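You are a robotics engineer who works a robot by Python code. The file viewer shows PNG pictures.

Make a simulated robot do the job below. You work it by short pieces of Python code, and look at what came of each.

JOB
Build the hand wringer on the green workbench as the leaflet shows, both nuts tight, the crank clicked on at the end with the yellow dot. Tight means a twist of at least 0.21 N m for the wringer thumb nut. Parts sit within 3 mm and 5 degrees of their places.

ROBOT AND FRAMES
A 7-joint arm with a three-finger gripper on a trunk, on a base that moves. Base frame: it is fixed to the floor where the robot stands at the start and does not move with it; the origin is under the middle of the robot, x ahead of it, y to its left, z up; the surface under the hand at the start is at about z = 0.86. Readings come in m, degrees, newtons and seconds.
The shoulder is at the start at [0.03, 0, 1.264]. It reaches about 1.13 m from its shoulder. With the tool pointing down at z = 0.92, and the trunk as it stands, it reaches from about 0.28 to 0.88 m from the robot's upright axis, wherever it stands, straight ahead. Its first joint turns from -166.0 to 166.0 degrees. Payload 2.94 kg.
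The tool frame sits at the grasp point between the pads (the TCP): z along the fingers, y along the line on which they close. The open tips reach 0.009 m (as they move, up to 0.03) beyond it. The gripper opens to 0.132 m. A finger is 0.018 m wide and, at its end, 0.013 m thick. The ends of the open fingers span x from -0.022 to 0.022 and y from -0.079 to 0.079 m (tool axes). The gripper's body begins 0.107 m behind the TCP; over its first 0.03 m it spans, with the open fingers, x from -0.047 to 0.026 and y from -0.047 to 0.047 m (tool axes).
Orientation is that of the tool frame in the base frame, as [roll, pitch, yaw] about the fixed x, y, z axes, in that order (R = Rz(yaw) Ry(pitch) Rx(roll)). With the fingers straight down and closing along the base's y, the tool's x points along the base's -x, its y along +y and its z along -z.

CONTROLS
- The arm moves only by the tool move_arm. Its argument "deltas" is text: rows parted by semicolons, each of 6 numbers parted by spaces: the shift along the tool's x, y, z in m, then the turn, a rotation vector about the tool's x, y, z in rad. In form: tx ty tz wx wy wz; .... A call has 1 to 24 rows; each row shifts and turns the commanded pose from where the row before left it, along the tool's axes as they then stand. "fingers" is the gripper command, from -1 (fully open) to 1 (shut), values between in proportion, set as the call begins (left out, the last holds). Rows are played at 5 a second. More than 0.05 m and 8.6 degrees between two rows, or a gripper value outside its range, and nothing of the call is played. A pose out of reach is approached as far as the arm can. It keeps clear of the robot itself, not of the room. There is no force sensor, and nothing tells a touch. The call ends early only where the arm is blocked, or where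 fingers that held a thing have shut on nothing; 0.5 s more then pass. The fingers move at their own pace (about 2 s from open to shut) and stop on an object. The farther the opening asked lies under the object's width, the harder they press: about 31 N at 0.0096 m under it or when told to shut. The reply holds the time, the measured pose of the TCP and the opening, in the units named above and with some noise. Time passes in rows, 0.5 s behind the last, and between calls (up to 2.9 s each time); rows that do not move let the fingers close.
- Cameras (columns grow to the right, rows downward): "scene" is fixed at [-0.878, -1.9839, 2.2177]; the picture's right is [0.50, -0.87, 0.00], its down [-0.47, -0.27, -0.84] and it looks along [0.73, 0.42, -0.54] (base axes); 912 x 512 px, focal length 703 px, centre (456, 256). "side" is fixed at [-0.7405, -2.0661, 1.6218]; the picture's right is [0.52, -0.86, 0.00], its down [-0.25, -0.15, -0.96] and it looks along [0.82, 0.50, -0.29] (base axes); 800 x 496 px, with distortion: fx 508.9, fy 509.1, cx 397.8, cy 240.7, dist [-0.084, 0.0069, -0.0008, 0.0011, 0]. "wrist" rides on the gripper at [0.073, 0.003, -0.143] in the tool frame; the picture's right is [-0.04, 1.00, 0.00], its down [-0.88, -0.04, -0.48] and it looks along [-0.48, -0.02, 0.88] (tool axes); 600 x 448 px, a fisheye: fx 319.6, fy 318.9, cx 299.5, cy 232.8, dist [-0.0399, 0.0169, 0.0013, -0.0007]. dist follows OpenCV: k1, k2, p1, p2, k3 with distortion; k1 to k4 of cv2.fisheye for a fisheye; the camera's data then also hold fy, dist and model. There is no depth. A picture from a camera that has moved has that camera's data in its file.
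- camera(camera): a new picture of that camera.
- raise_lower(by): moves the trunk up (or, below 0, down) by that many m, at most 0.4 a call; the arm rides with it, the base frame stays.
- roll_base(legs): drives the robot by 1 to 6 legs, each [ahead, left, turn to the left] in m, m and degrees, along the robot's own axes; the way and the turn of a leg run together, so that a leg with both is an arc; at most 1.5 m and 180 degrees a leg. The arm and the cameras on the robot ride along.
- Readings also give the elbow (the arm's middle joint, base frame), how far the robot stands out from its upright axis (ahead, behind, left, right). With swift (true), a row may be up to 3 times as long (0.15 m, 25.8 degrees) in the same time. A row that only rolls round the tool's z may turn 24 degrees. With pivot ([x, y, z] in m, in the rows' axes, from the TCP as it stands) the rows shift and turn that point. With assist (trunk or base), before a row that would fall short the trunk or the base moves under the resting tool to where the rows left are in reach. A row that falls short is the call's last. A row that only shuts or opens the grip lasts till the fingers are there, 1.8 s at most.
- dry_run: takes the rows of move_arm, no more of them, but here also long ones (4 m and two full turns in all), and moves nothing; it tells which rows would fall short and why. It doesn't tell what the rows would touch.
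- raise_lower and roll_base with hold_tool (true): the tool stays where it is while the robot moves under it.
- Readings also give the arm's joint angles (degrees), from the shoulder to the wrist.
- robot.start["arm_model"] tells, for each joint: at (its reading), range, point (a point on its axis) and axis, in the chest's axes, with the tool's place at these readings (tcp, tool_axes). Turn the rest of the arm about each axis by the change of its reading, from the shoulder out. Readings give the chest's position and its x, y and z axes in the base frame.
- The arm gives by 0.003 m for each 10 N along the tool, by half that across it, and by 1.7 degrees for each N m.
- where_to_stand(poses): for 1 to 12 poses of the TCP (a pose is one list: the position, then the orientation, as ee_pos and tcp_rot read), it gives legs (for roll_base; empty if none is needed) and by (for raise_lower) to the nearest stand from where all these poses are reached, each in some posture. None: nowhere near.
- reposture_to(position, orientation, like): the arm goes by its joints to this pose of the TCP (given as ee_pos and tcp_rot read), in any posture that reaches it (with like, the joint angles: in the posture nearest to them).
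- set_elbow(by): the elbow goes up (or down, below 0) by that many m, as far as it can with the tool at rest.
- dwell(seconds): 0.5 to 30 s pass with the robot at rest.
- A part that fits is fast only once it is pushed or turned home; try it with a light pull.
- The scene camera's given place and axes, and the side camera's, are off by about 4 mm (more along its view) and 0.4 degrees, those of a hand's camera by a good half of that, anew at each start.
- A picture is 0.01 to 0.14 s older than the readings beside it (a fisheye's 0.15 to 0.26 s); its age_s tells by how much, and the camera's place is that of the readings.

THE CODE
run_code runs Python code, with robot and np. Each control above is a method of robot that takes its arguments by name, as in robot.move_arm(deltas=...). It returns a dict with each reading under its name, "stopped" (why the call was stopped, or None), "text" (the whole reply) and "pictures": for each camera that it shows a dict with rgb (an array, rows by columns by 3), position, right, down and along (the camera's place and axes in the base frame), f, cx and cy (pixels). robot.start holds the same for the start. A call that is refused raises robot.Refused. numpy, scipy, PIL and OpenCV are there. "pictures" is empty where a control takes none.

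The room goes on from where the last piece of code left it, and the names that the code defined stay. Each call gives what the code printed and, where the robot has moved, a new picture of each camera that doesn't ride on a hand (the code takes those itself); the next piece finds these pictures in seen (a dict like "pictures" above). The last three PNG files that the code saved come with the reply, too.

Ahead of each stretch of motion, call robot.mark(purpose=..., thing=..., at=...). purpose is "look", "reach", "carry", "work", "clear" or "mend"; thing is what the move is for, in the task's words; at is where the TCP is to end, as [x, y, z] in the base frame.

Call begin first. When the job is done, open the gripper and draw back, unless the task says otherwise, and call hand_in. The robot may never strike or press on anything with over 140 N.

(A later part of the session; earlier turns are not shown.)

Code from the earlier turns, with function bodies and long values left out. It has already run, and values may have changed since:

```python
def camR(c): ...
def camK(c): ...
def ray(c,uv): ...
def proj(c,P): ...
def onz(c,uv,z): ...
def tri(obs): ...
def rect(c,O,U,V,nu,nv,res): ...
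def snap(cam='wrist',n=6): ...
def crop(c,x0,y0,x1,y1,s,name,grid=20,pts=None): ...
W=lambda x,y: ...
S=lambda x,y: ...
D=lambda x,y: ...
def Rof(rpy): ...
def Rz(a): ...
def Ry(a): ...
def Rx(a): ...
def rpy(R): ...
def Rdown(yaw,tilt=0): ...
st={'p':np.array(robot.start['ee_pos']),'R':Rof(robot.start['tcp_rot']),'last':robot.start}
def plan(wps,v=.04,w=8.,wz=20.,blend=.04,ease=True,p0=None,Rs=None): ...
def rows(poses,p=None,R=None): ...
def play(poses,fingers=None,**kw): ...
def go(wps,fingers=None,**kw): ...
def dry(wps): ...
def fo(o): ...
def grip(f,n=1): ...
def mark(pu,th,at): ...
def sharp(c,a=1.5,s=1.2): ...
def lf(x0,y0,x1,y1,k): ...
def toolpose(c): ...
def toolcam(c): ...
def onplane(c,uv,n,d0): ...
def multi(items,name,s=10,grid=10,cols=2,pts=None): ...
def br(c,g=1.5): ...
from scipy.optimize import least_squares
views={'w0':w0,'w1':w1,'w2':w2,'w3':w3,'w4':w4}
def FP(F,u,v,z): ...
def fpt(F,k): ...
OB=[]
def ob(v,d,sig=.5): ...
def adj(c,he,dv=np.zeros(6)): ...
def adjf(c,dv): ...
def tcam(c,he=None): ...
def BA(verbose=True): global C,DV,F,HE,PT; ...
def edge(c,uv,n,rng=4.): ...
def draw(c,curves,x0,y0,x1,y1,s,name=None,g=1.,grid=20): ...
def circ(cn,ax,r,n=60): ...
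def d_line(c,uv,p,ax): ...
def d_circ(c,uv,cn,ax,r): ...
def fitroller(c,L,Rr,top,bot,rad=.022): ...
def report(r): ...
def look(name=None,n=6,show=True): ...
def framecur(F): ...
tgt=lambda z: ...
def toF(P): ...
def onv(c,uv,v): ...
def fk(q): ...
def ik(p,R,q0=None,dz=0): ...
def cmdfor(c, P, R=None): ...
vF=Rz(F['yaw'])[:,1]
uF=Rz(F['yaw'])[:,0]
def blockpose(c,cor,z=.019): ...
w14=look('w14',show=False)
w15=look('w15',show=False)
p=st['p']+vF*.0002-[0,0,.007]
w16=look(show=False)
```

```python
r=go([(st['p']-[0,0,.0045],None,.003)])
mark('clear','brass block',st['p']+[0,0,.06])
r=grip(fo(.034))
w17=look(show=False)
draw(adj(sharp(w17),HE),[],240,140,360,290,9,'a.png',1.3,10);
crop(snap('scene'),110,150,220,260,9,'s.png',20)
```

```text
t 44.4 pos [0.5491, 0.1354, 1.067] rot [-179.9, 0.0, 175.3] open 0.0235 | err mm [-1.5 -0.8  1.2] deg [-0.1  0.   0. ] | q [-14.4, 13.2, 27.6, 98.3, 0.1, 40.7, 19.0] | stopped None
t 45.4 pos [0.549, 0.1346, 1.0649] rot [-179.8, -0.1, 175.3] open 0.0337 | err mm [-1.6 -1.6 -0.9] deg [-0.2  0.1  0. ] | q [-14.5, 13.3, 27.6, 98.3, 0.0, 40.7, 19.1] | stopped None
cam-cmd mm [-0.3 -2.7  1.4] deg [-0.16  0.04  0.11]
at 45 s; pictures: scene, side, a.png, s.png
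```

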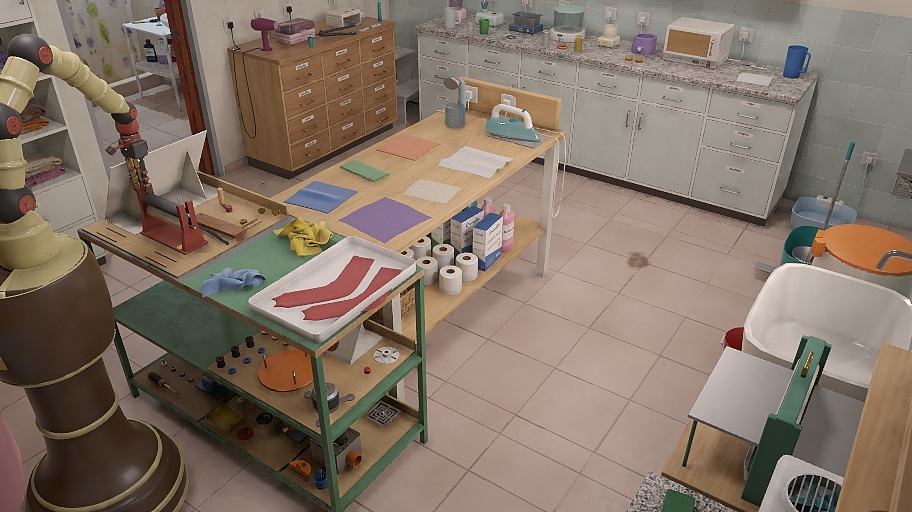

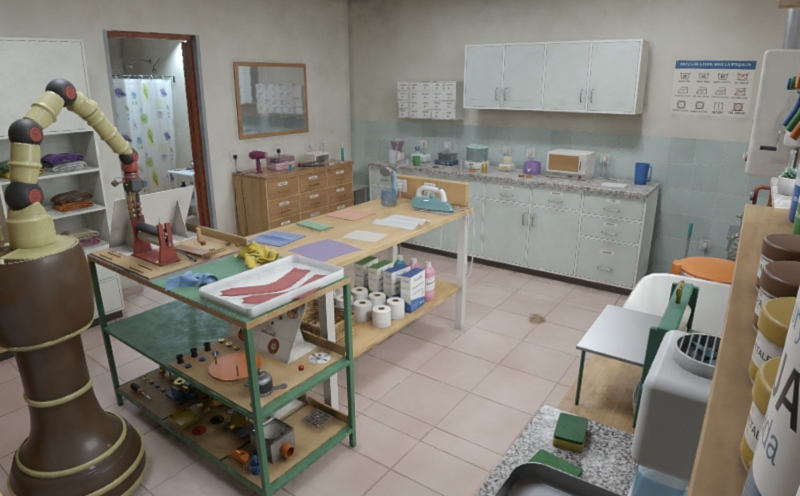

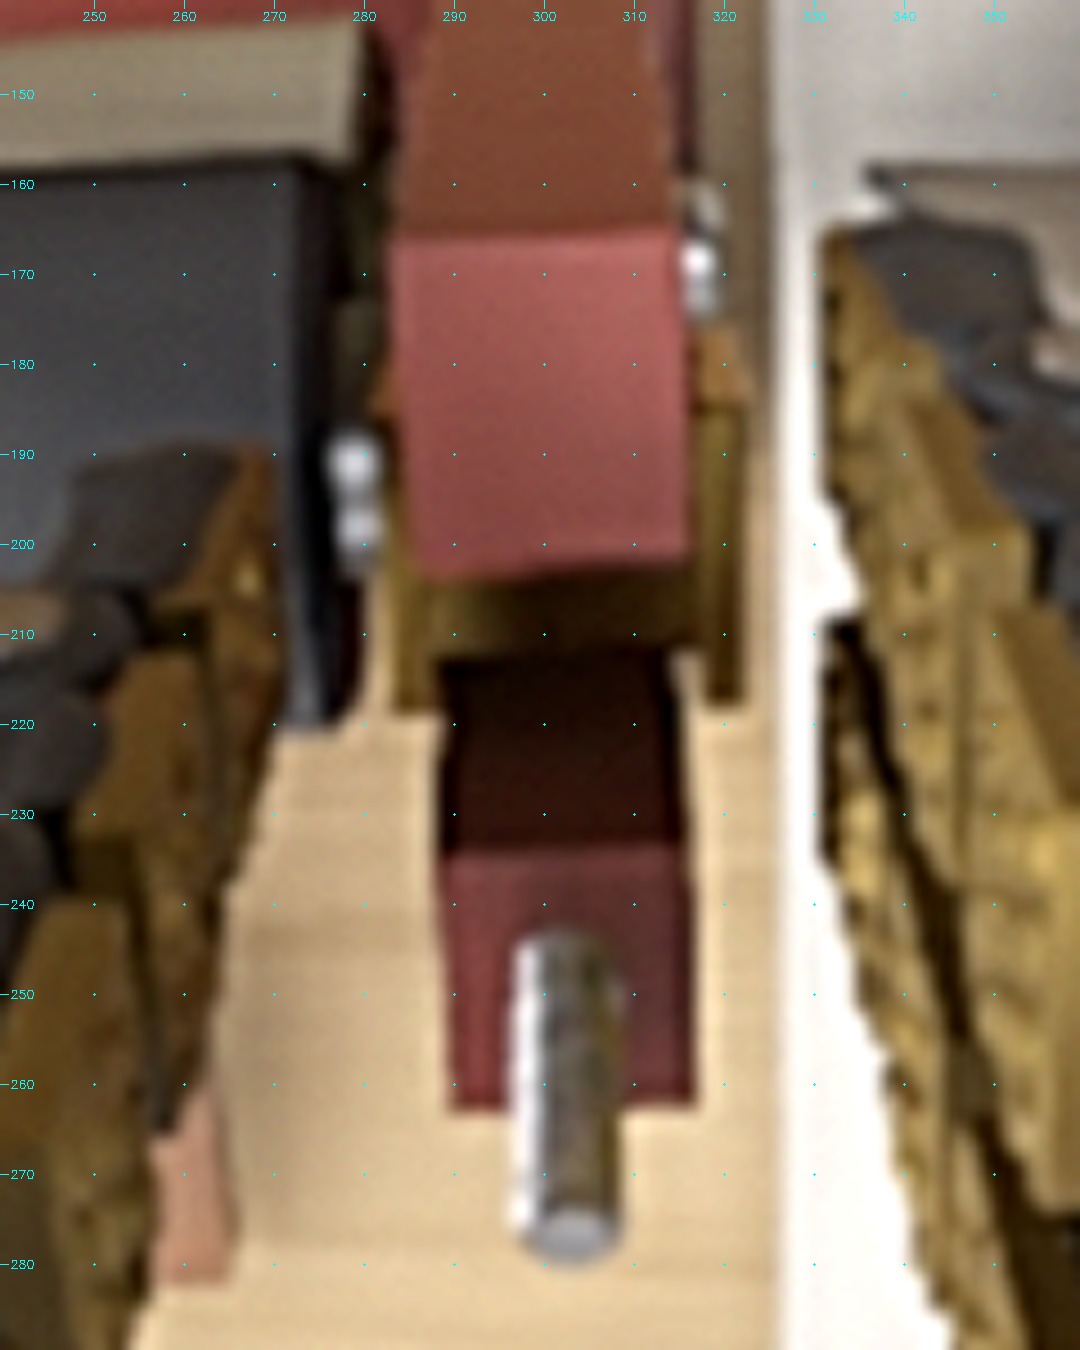

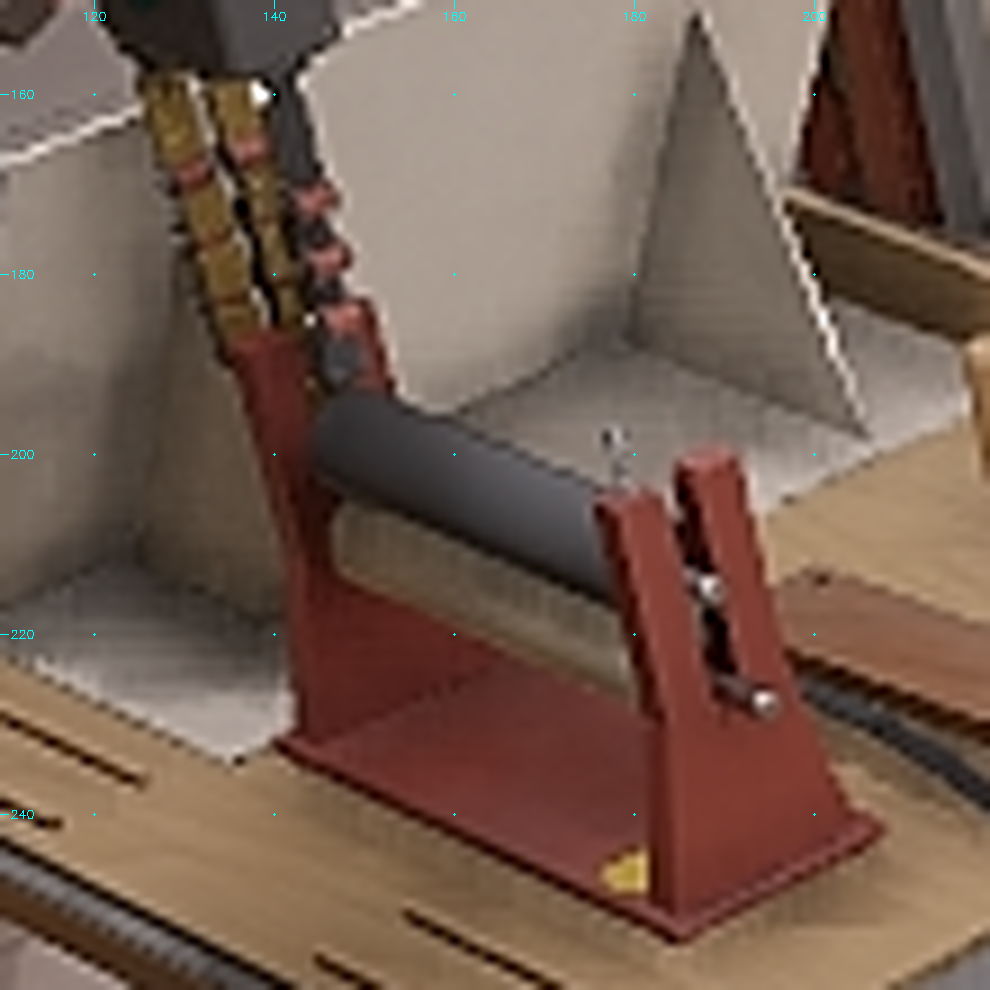

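```python
def reg(c,d,sig=.5,pr=True):
    def res(x):
        q=adj(c,HE,x)
        return np.r_[np.concatenate([(proj(q,fpt(F,k) if ',' in k else PT[k])-np.array(uv))/sig for k,uv in d.items()]),x/np.array([.9,.9,.9,.09,.09,.09])]
    s=least_squares(res,np.zeros(6),loss='soft_l1',f_scale=2.);q=adj(c,HE,s.x)
    if pr: print('reg',np.round(s.x,2),'res',np.round(s.fun[:-6]*sig,1),'real-cmd',np.round((q['tp']-q['cp'])*1e3,1))
    return q
def onu(c,uv,u): return toF(onplane(c,uv,uF,uF@FP(F,u,0,0)))
c=reg(w17,{'-w,a,zt':(282.7,166),'-w,b,zt':(314.7,164.7),'-m,a,zt':(285.3,203.5),'-m,b,zt':(316,201),'w,a,zt':(289.3,263.7),'w,b,zt':(317.2,262.8),'s,c,zs':(303,276.8)})
print('block1 top',onu(c,(322.5,184.5),-.0108),onu(c,(322.7,218.2),.0108),onu(c,(283,219.2),.0108),onu(c,(302,212.3),.0062))
ob('w10',{'b2a':(543,270),'b2b':(536,284)},1.)
for v,u in (('w12',(255.5,352)),('w12',(237.5,361.5)),('w11',W(632,765)),('w11',W(598,780)),('w10',(543,270)),('w10',(536,284))): print(v,onz(C[v],u,.893))
OB[:]=[o for o in OB if o[1] not in('b2a','b2b')]
p=st['p'].copy()
r=None
mark('reach','second brass block',[.854,-.176,.912])
r=go([(p+[0,0,.075],None,.03),([.62,.08,1.135],None),([.84,-.165,.99],Rdown(-14)),([.854,-.176,.96],None,.03)],blend=.02)
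w18=look('w18')
crop(br(sharp(w18),1.1),230,130,390,270,8,'a.png',10)
```

```text
reg [-1.3   1.91 -0.83  0.01 -0.   -0.01] res [ 0.1  0.1  0.2  0.1 -0.1 -0.9 -0.1  0.4  0.3  0.1  0.   0.  -0.2 -0.1] real-cmd [-1.6 -0.7  0.5]
block1 top [-0.0108  0.1269  1.039 ] [0.0108 0.1268 1.0382] [0.0108 0.1031 1.0375] [0.0062 0.1146 1.0387]
w12 [ 0.8823 -0.1725  0.893 ]
w12 [ 0.8758 -0.1931  0.893 ]
w11 [ 0.8823 -0.1738  0.893 ]
w11 [ 0.8759 -0.1879  0.893 ]
w10 [ 0.8606 -0.1627  0.893 ]
w10 [ 0.8554 -0.1866  0.893 ]
t 49.8 pos [0.8547, -0.1759, 0.9619] rot [179.8, -0.2, 166.2] open 0.0337 | err mm [0.7 0.1 1.9] deg [0.2 0.1 0.2] | q [12.3, 69.8, 6.2, 36.3, 0.3, 67.5, 1.4] | stopped None
cam-cmd mm [-0.7 -2.1  2.5] deg [0.11 0.07 0.12]
at 50 s; pictures: scene, side, w.png, a.png
```

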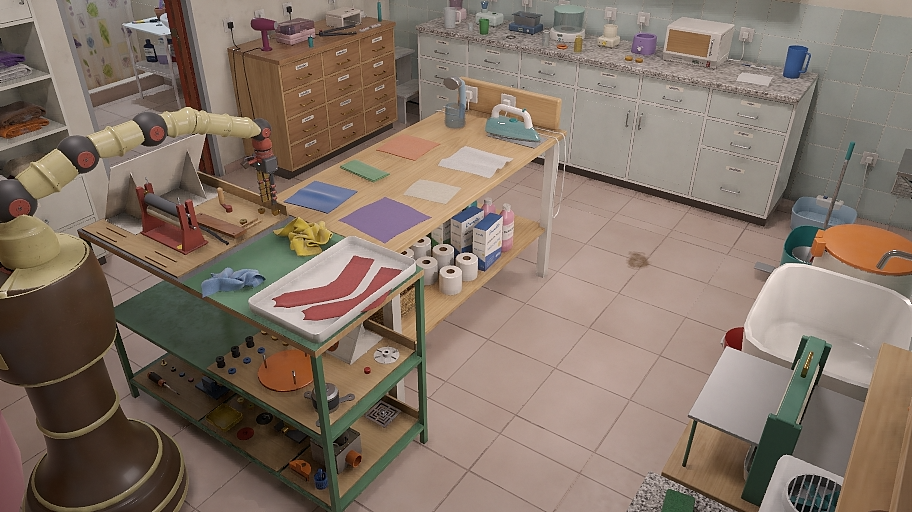

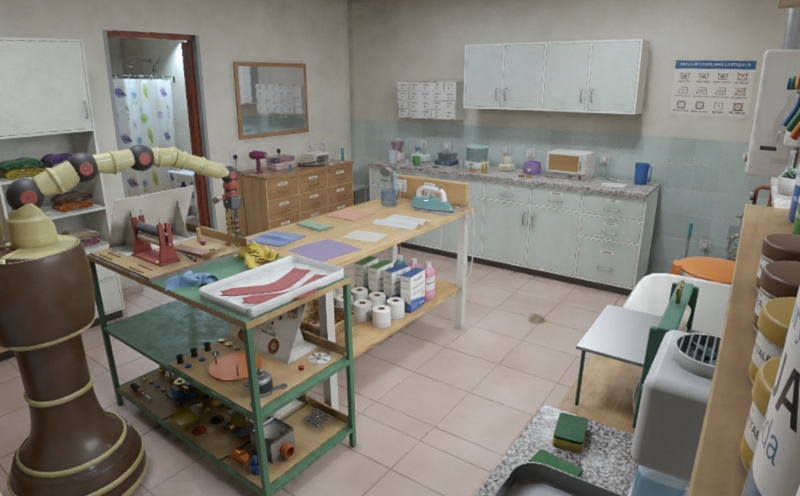

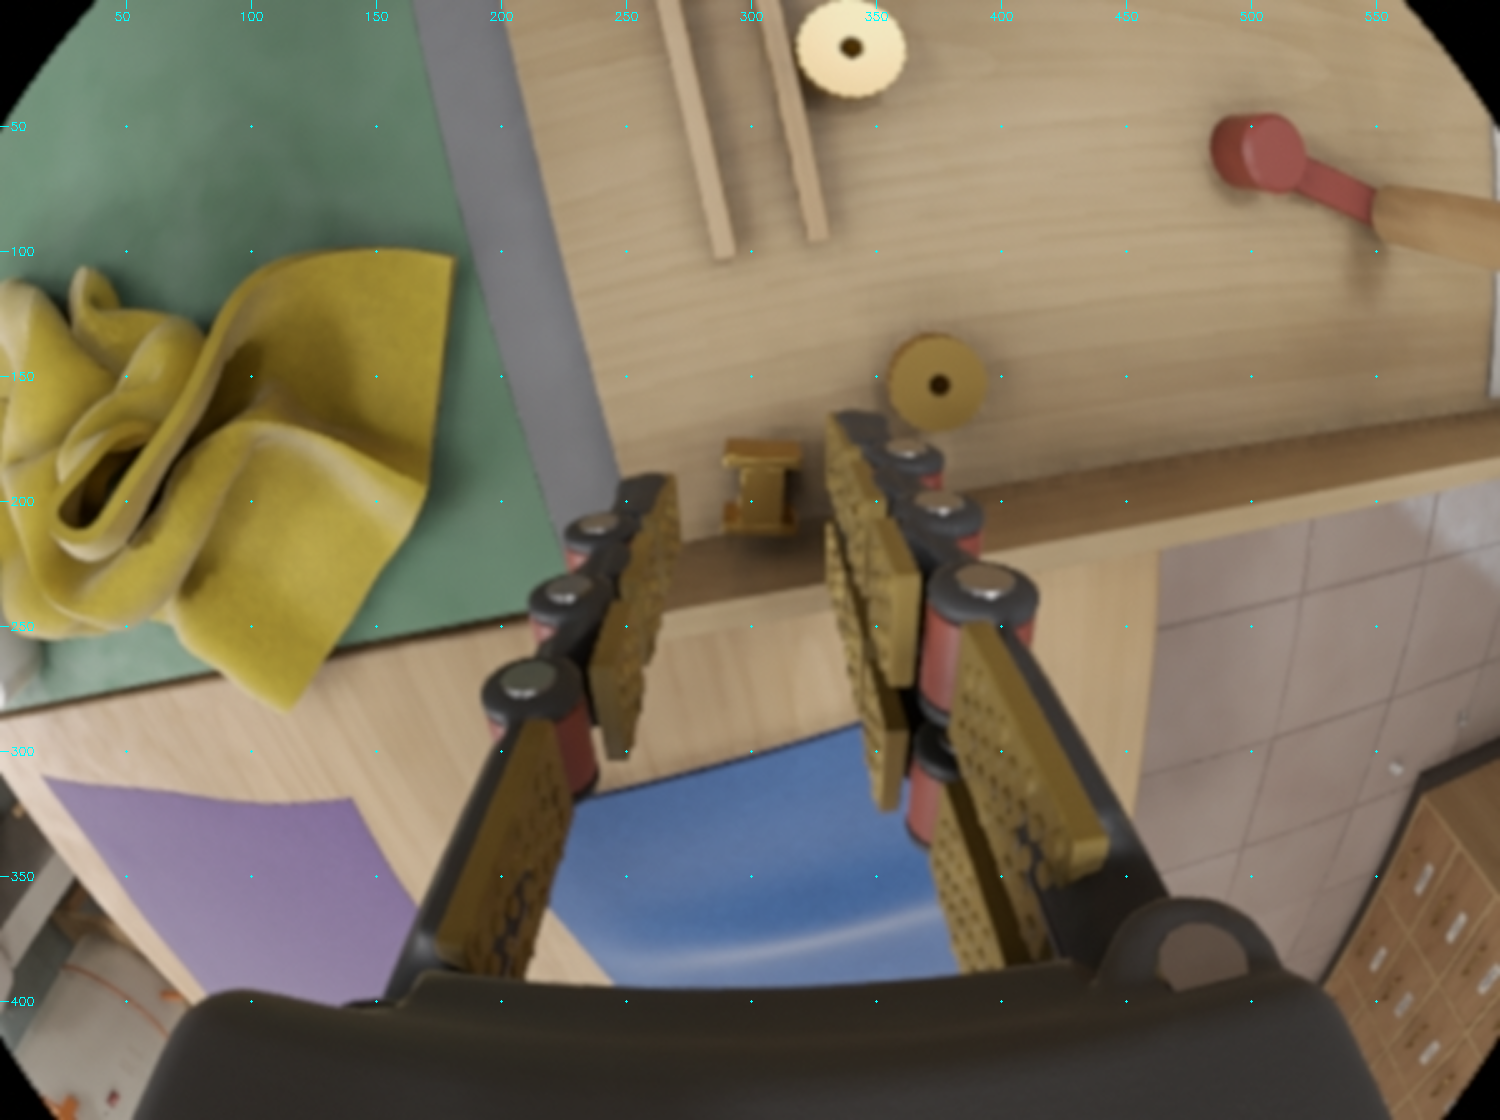

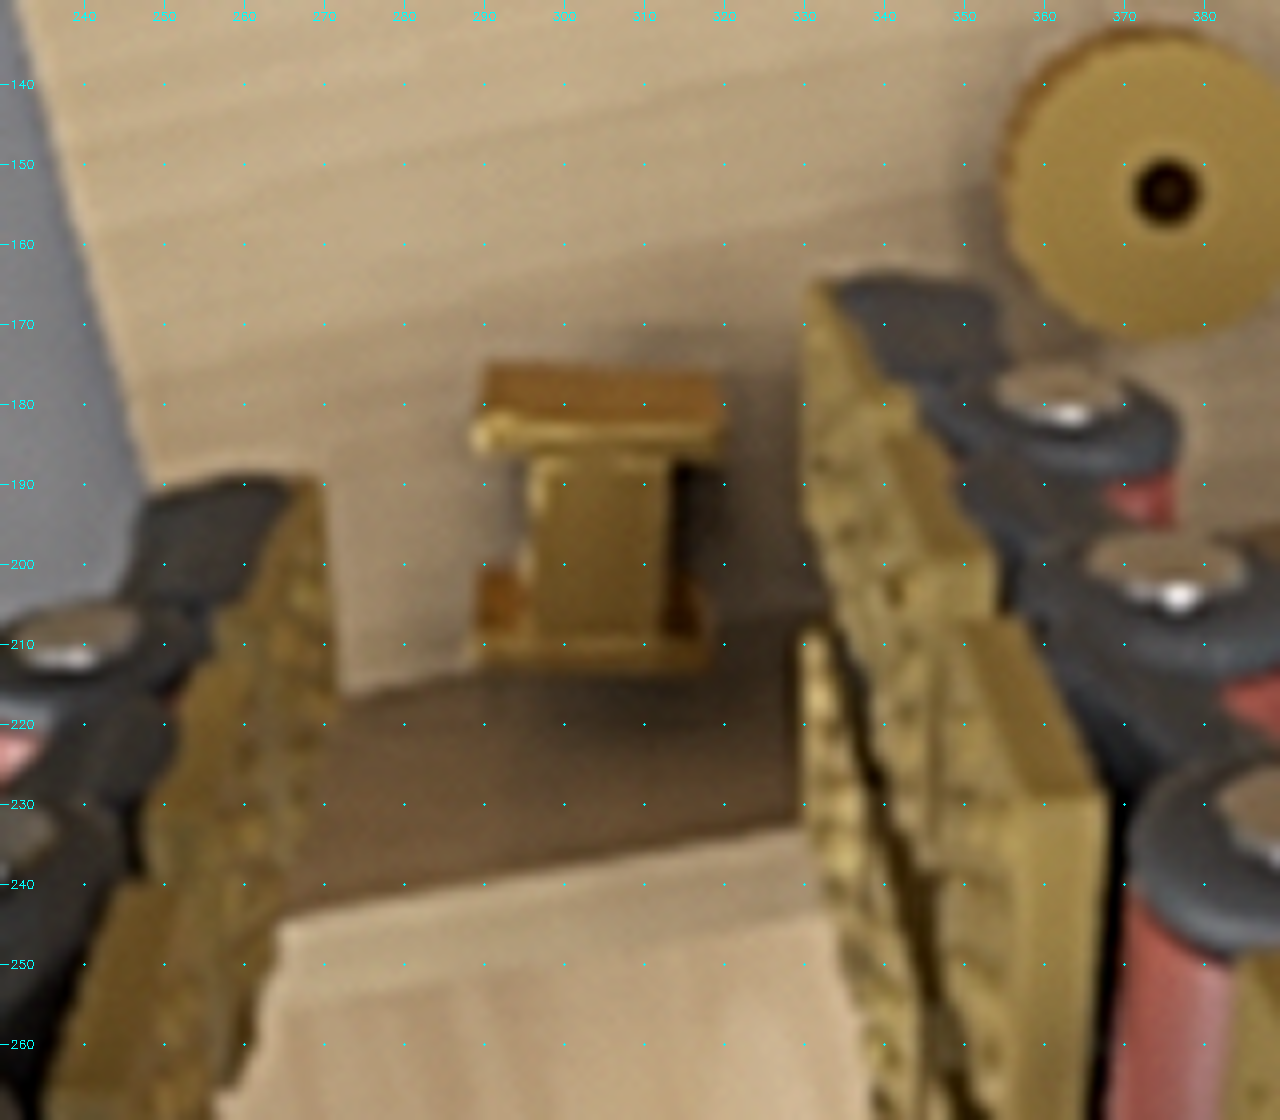

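```python
ob('w18',{'nutB':(375.3,153.5),'nutA':W(851,47),'hub':W(1275,154)})
BA(False);print(DV['w18'],PT['nutA'],PT['nutB'],PT['hub'],np.mean([PT[k][2] for k in ('b1a','b1b','b1c','b1d')]))
c=C['w18']
Q=onz(c,[(288.5,181),(320,182),(318,213.6),(288,213)],.893);print(Q,(Q-c['tp'])@c['tR'],(c['tp']-c['cp'])*1e3)
d1=(Q[1]-Q[0]+Q[2]-Q[3]);d2=(Q[3]-Q[0]+Q[2]-Q[1])
yb=(np.degrees(np.arctan2(d1[1],d1[0]))-90+np.degrees(np.arctan2(d2[1],d2[0])))/2;print(yb)
print('rails end',onz(c,W(725,258),.88),onz(c,W(818,240),.88),'board edge',onz(c,W(570,280),.872),'rail',onz(c,(300,238),.917))
Rb2=Rdown(yb)
pb=Q.mean(0)+Rb2[:,0]*(.0103+.0065)+[0,0,.0175]
pg,Rg=cmdfor(c,pb,Rb2);print(pg)
r=go([(pg+[0,0,.025],Rg,.02),(pg,Rg,.015)],blend=.01)
w19=look(show=False)
crop(br(sharp(w19),1.2),230,140,390,280,8,'a.png',10)
```

```text
{'cx': (0.5406, 0.51), 'cy': (0.0211, 0.48), 'yaw': (-4.6256, 0.1), 'zt': (1.0589, 1.61), 'a': (0.1068, 0.29), 'b': (0.1225, 0.33), 'w': (0.0285, 0.11), 'm': (0.009, 0.13), 's': (0.0174, 0.21), 'zs': (1.0868, 1.6), 'bl': (0.13, 0.55), 'bw': (0.0497, 0.41), 'zb': (0.885, 1.95)}
HE [-0.8248  0.1818  1.0821  0.2806 -0.1242  0.0268] [0.4952 0.5057 1.5874 0.0594 0.0651 0.0829]
  resid w6 bw,-bl,zb [-0.0332 -1.7789]
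  resid w7 m,-b,zt [-1.4648 -0.049 ]
  resid w7 -s,-c,zs [ 1.5962 -0.0302]
[-0.3333  0.8367 -0.4238 -0.0109 -0.0039  0.0366] [ 0.7518 -0.1205  0.8879] [ 0.8506 -0.1212  0.8878] [0.7981 0.0014 0.8916] 0.893618238623327
[[ 0.8522 -0.1857  0.893 ]
 [ 0.8591 -0.1648  0.893 ]
 [ 0.8824 -0.1725  0.893 ]
 [ 0.8758 -0.1934  0.893 ]] [[-0.0014 -0.0085  0.069 ]
 [-0.0031  0.0135  0.0691]
 [-0.0276  0.0115  0.069 ]
 [-0.0261 -0.0103  0.069 ]] [-1.0409 -1.2166  2.0558]
-17.999601014526252
rails end [ 0.8008 -0.1697  0.88  ] [ 0.8028 -0.1436  0.88  ] board edge [ 0.7933 -0.2152  0.872 ] rail [ 0.8854 -0.187   0.917 ]
[ 0.8524 -0.1727  0.9084]
t 51.3 pos [0.8534, -0.1737, 0.908] rot [-179.8, -0.1, 162.0] open 0.0337 | err mm [ 1.  -1.  -0.4] deg [-0.1  0.2  0.2] | q [12.0, 73.2, 7.2, 35.1, 0.0, 64.1, 5.9] | stopped None
cam-cmd mm [-0.4 -1.2  0.5] deg [0.08 0.2  0.34]
at 51 s; pictures: scene, side, a.png
```

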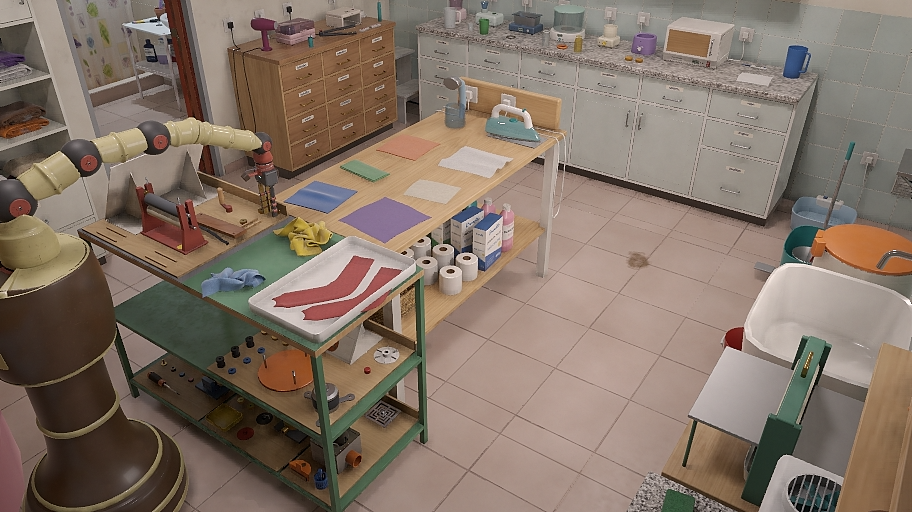

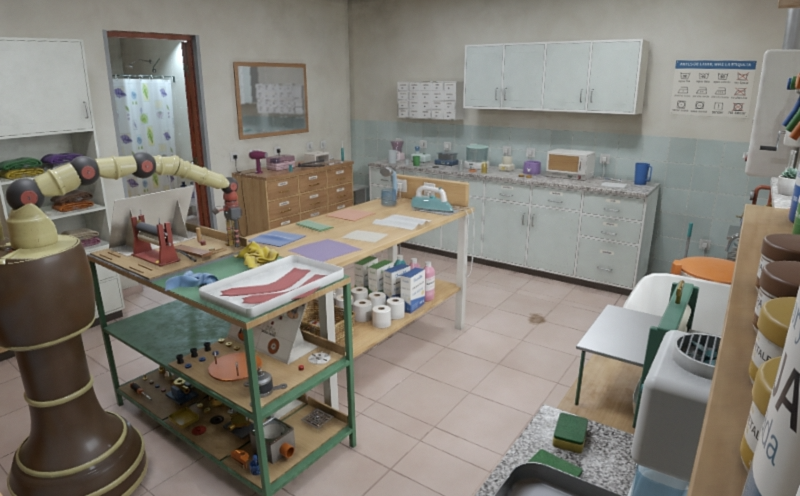

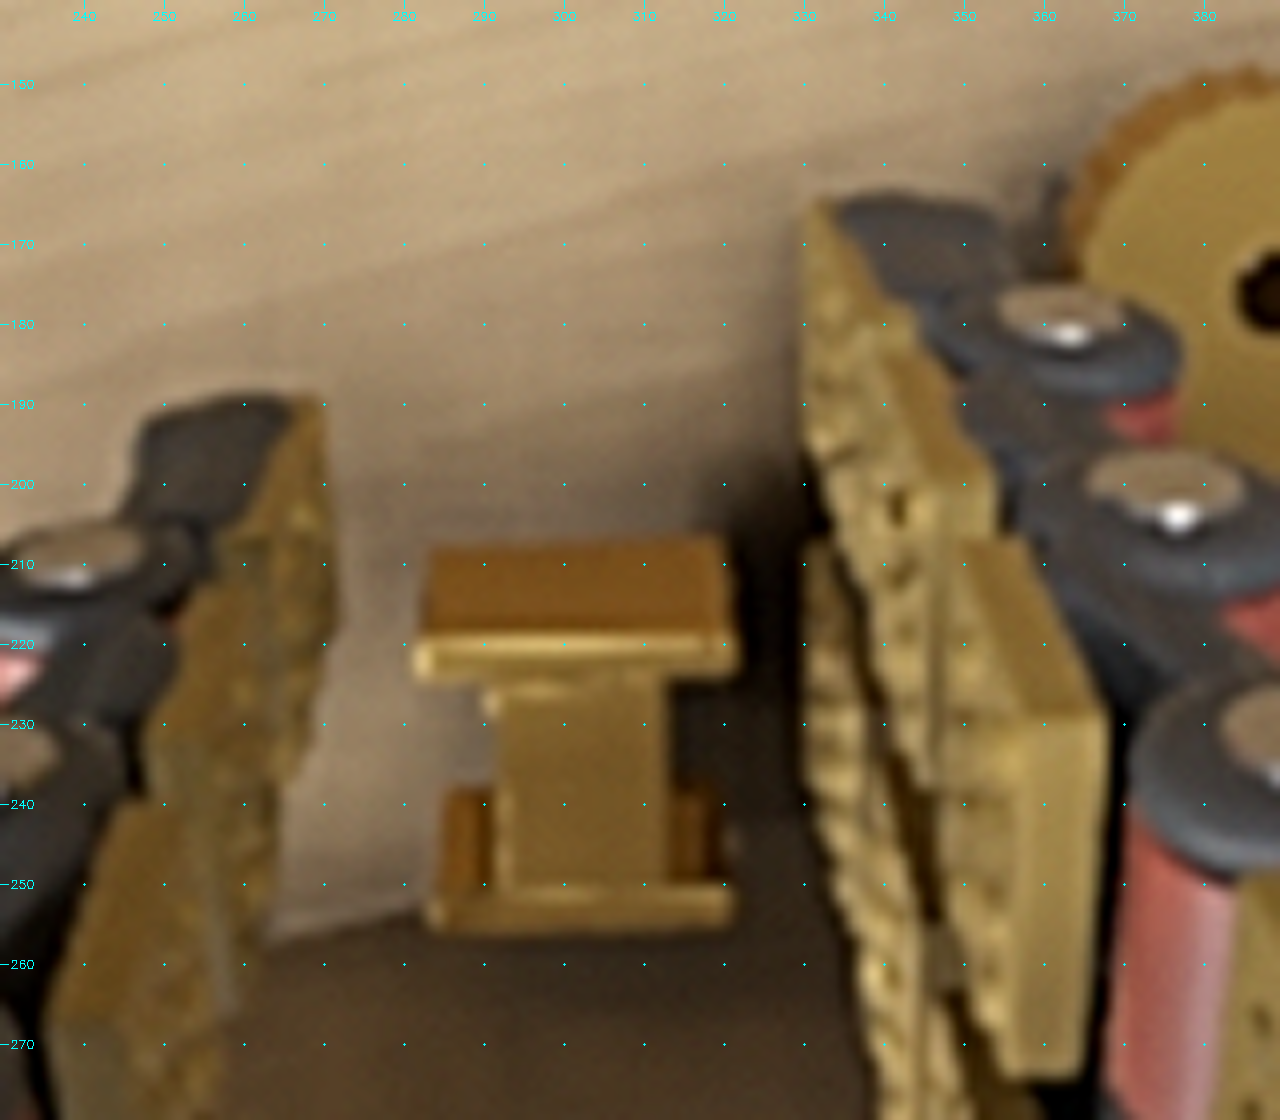

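```python
r=grip(fo(.016))
w20=look(show=False)
p=st['p'].copy();sh=np.array([-.028,-.004,0])
mark('carry','second brass block',p+sh)
if .018<r['opening']<.025:
    r=go([(p+sh*.15+[0,0,.003],None,.006),(p+sh*.85+[0,0,.003],None,.012),(p+sh,None,.006)],blend=0)
w21=look(show=False)
multi([(br(sharp(w20),1.2),240,150,370,280),(br(sharp(w21),1.2),240,150,370,280)],'a.png',5.5)
```

```text
t 52.2 pos [0.852, -0.1729, 0.908] rot [-179.8, -0.2, 162.0] open 0.0221 | err mm [-0.4 -0.2 -0.4] deg [-0.   0.3  0.2] | q [11.9, 73.5, 7.0, 34.8, 0.0, 64.4, 5.9] | stopped None
cam-cmd mm [-0.3  0.6  0. ] deg [0.08 0.28 0.36]
t 53.6 pos [0.824, -0.177, 0.9093] rot [-179.8, -0.2, 162.1] open 0.0221 | err mm [-0.4 -0.3  0.9] deg [-0.   0.3  0.3] | q [12.6, 65.7, 12.2, 43.4, 0.0, 58.5, 5.2] | stopped None
cam-cmd mm [-1.  -0.1  0.7] deg [0.06 0.23 0.38]
at 54 s; pictures: scene, side, a.png
```

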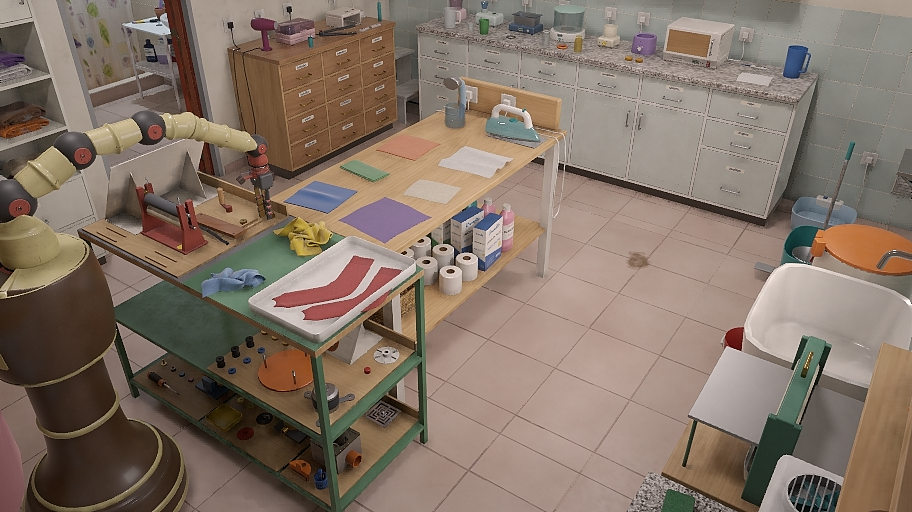

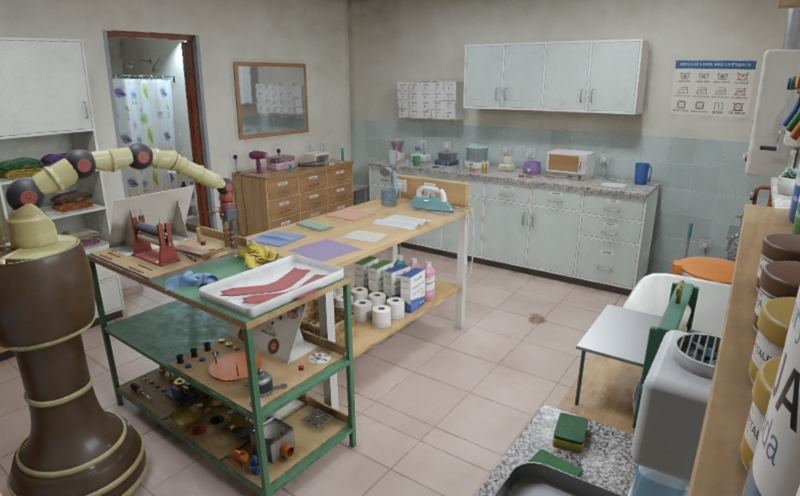

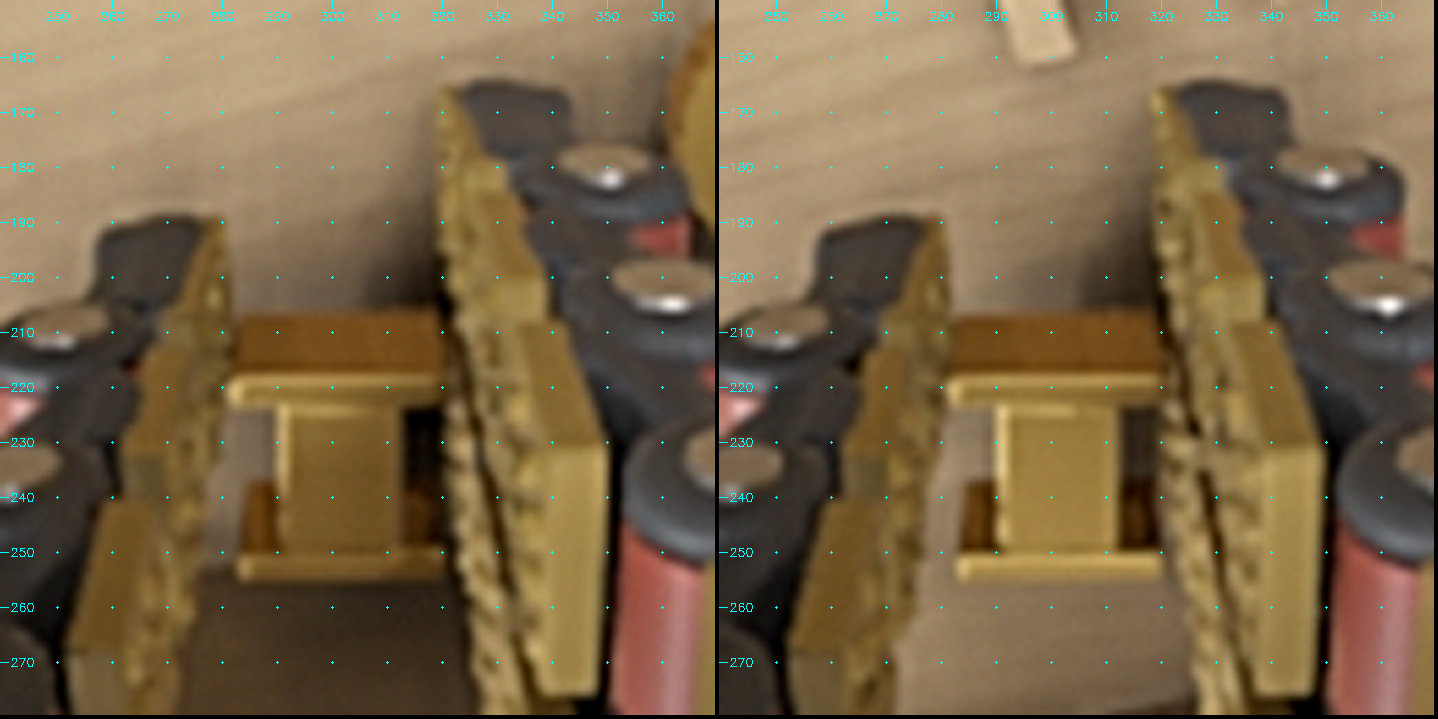

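```python
m=onplane(tcam(w21),[(281,218),(321,217.3),(320.5,254.7),(283,255.2)],[0,0,1],.0157).mean(0);print(m)
pc=st['p']+st['R']@np.array([m[0],m[1],0]);p=st['p'].copy();Rn=Rz(90)@st['R']
mark('reach','second brass block',pc+[0,0,.0035])
r=play([(st['p'],st['R'])]+plan([(p+[0,0,.02],None,.02),(pc+[0,0,.022],Rn),(pc+[0,0,.0035],Rn,.012)],w=8.4,blend=.004),fo(.036))
w22=look(show=False)
crop(br(sharp(w22),1.2),230,130,390,270,8,'a.png',10)
```

```text
[-0.0167 -0.0002  0.0157]
t 57.9 pos [0.8403, -0.1814, 0.9117] rot [179.9, 0.1, -108.3] open 0.0362 | err mm [ 0.   0.7 -0.3] deg [ 0.1  0.2 -0.1] | q [12.7, 70.0, 9.2, 38.3, 0.2, 62.3, -84.5] | stopped None
cam-cmd mm [-0.3 -0.3  1.7] deg [ 0.11  0.2  -0.2 ]
at 58 s; pictures: scene, side, a.png
```

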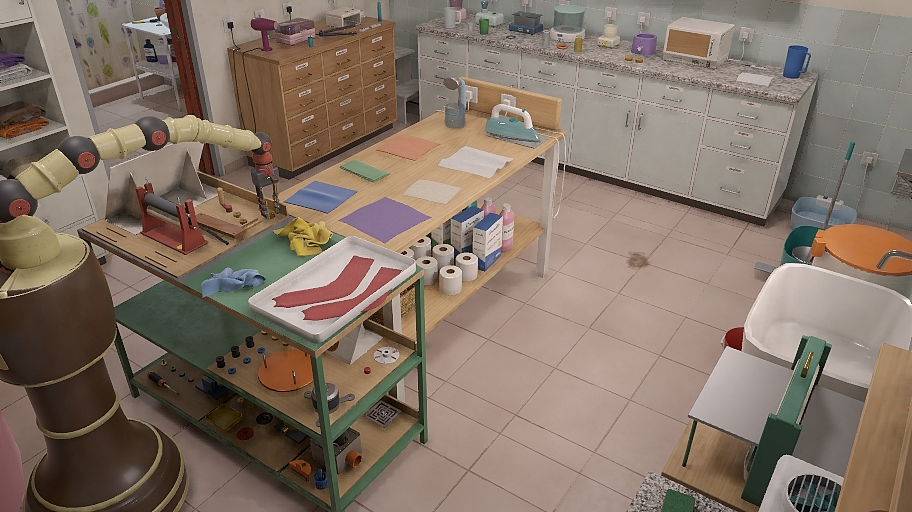

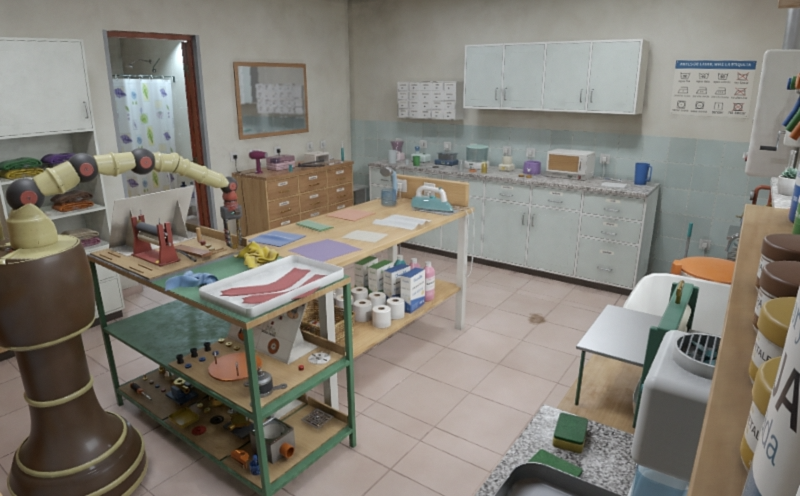

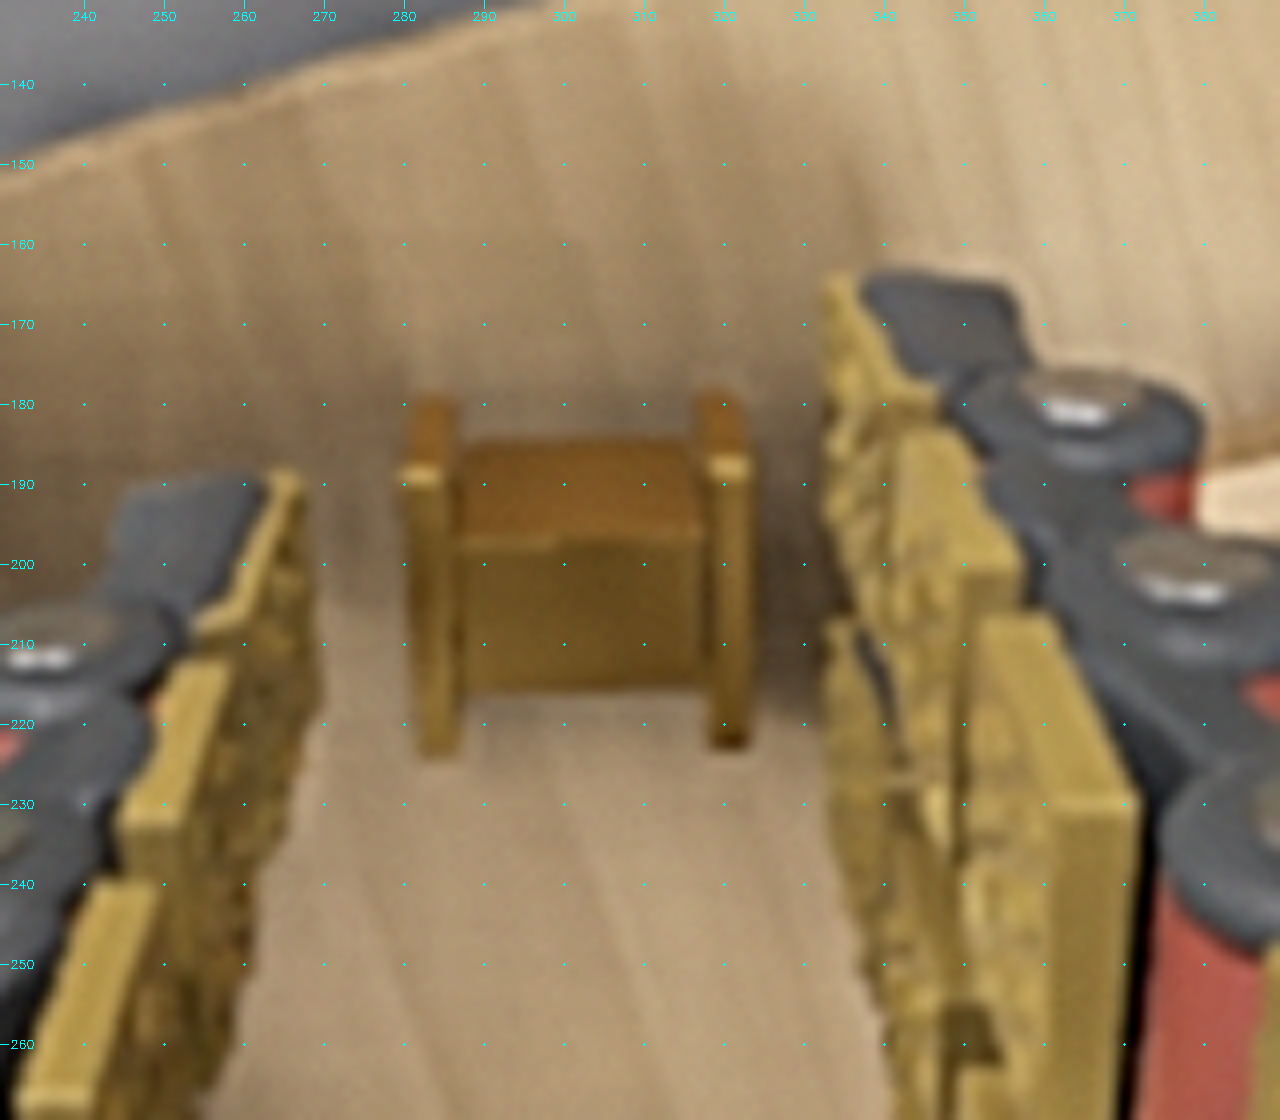

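```python
r=grip(fo(.013))
off=np.array([-.0012,-.0008,.0012])
cF=(F['a']+F['b'])/2;vF=Rz(F['yaw'])[:,1];uF=Rz(F['yaw'])[:,0]
Rb=Rdown(F['yaw']-.2)
mark('carry','second brass block',FP(F,0,-cF,1.066))
r=go([(st['p']+[-.005,0,.07],None,.03),([.62,-.11,1.135],Rb),(FP(F,.001,-cF,1.135)-off,Rb,.035),(FP(F,.001,-cF,1.1)-off,Rb,.015)],blend=.03)
w23=look('w23',show=False)
draw(adj(w23,HE),framecur(F),0,0,600,448,2.5,'w.png',grid=50)
draw(adj(sharp(w23),HE),[],240,130,360,260,10,'a.png',1.2,10);
```

```text
t 59.8 pos [0.8388, -0.1828, 0.9138] rot [179.8, 0.1, -108.3] open 0.0241 | err mm [-1.5 -0.7  1.8] deg [ 0.1  0.3 -0.1] | q [12.8, 69.7, 9.3, 38.6, 0.2, 62.3, -84.6] | stopped None
t 64.4 pos [0.5336, -0.0913, 1.1003] rot [179.7, -0.1, 175.2] open 0.0241 | err mm [0.1 1.1 1.5] deg [0.3 0.1 0. ] | q [10.6, 7.0, 29.1, 100.3, 0.3, 43.5, -6.0] | stopped None
cam-cmd mm [ 0.1 -0.8  2. ] deg [0.11 0.17 0.07]
at 64 s; pictures: scene, side, w.png, a.png
```

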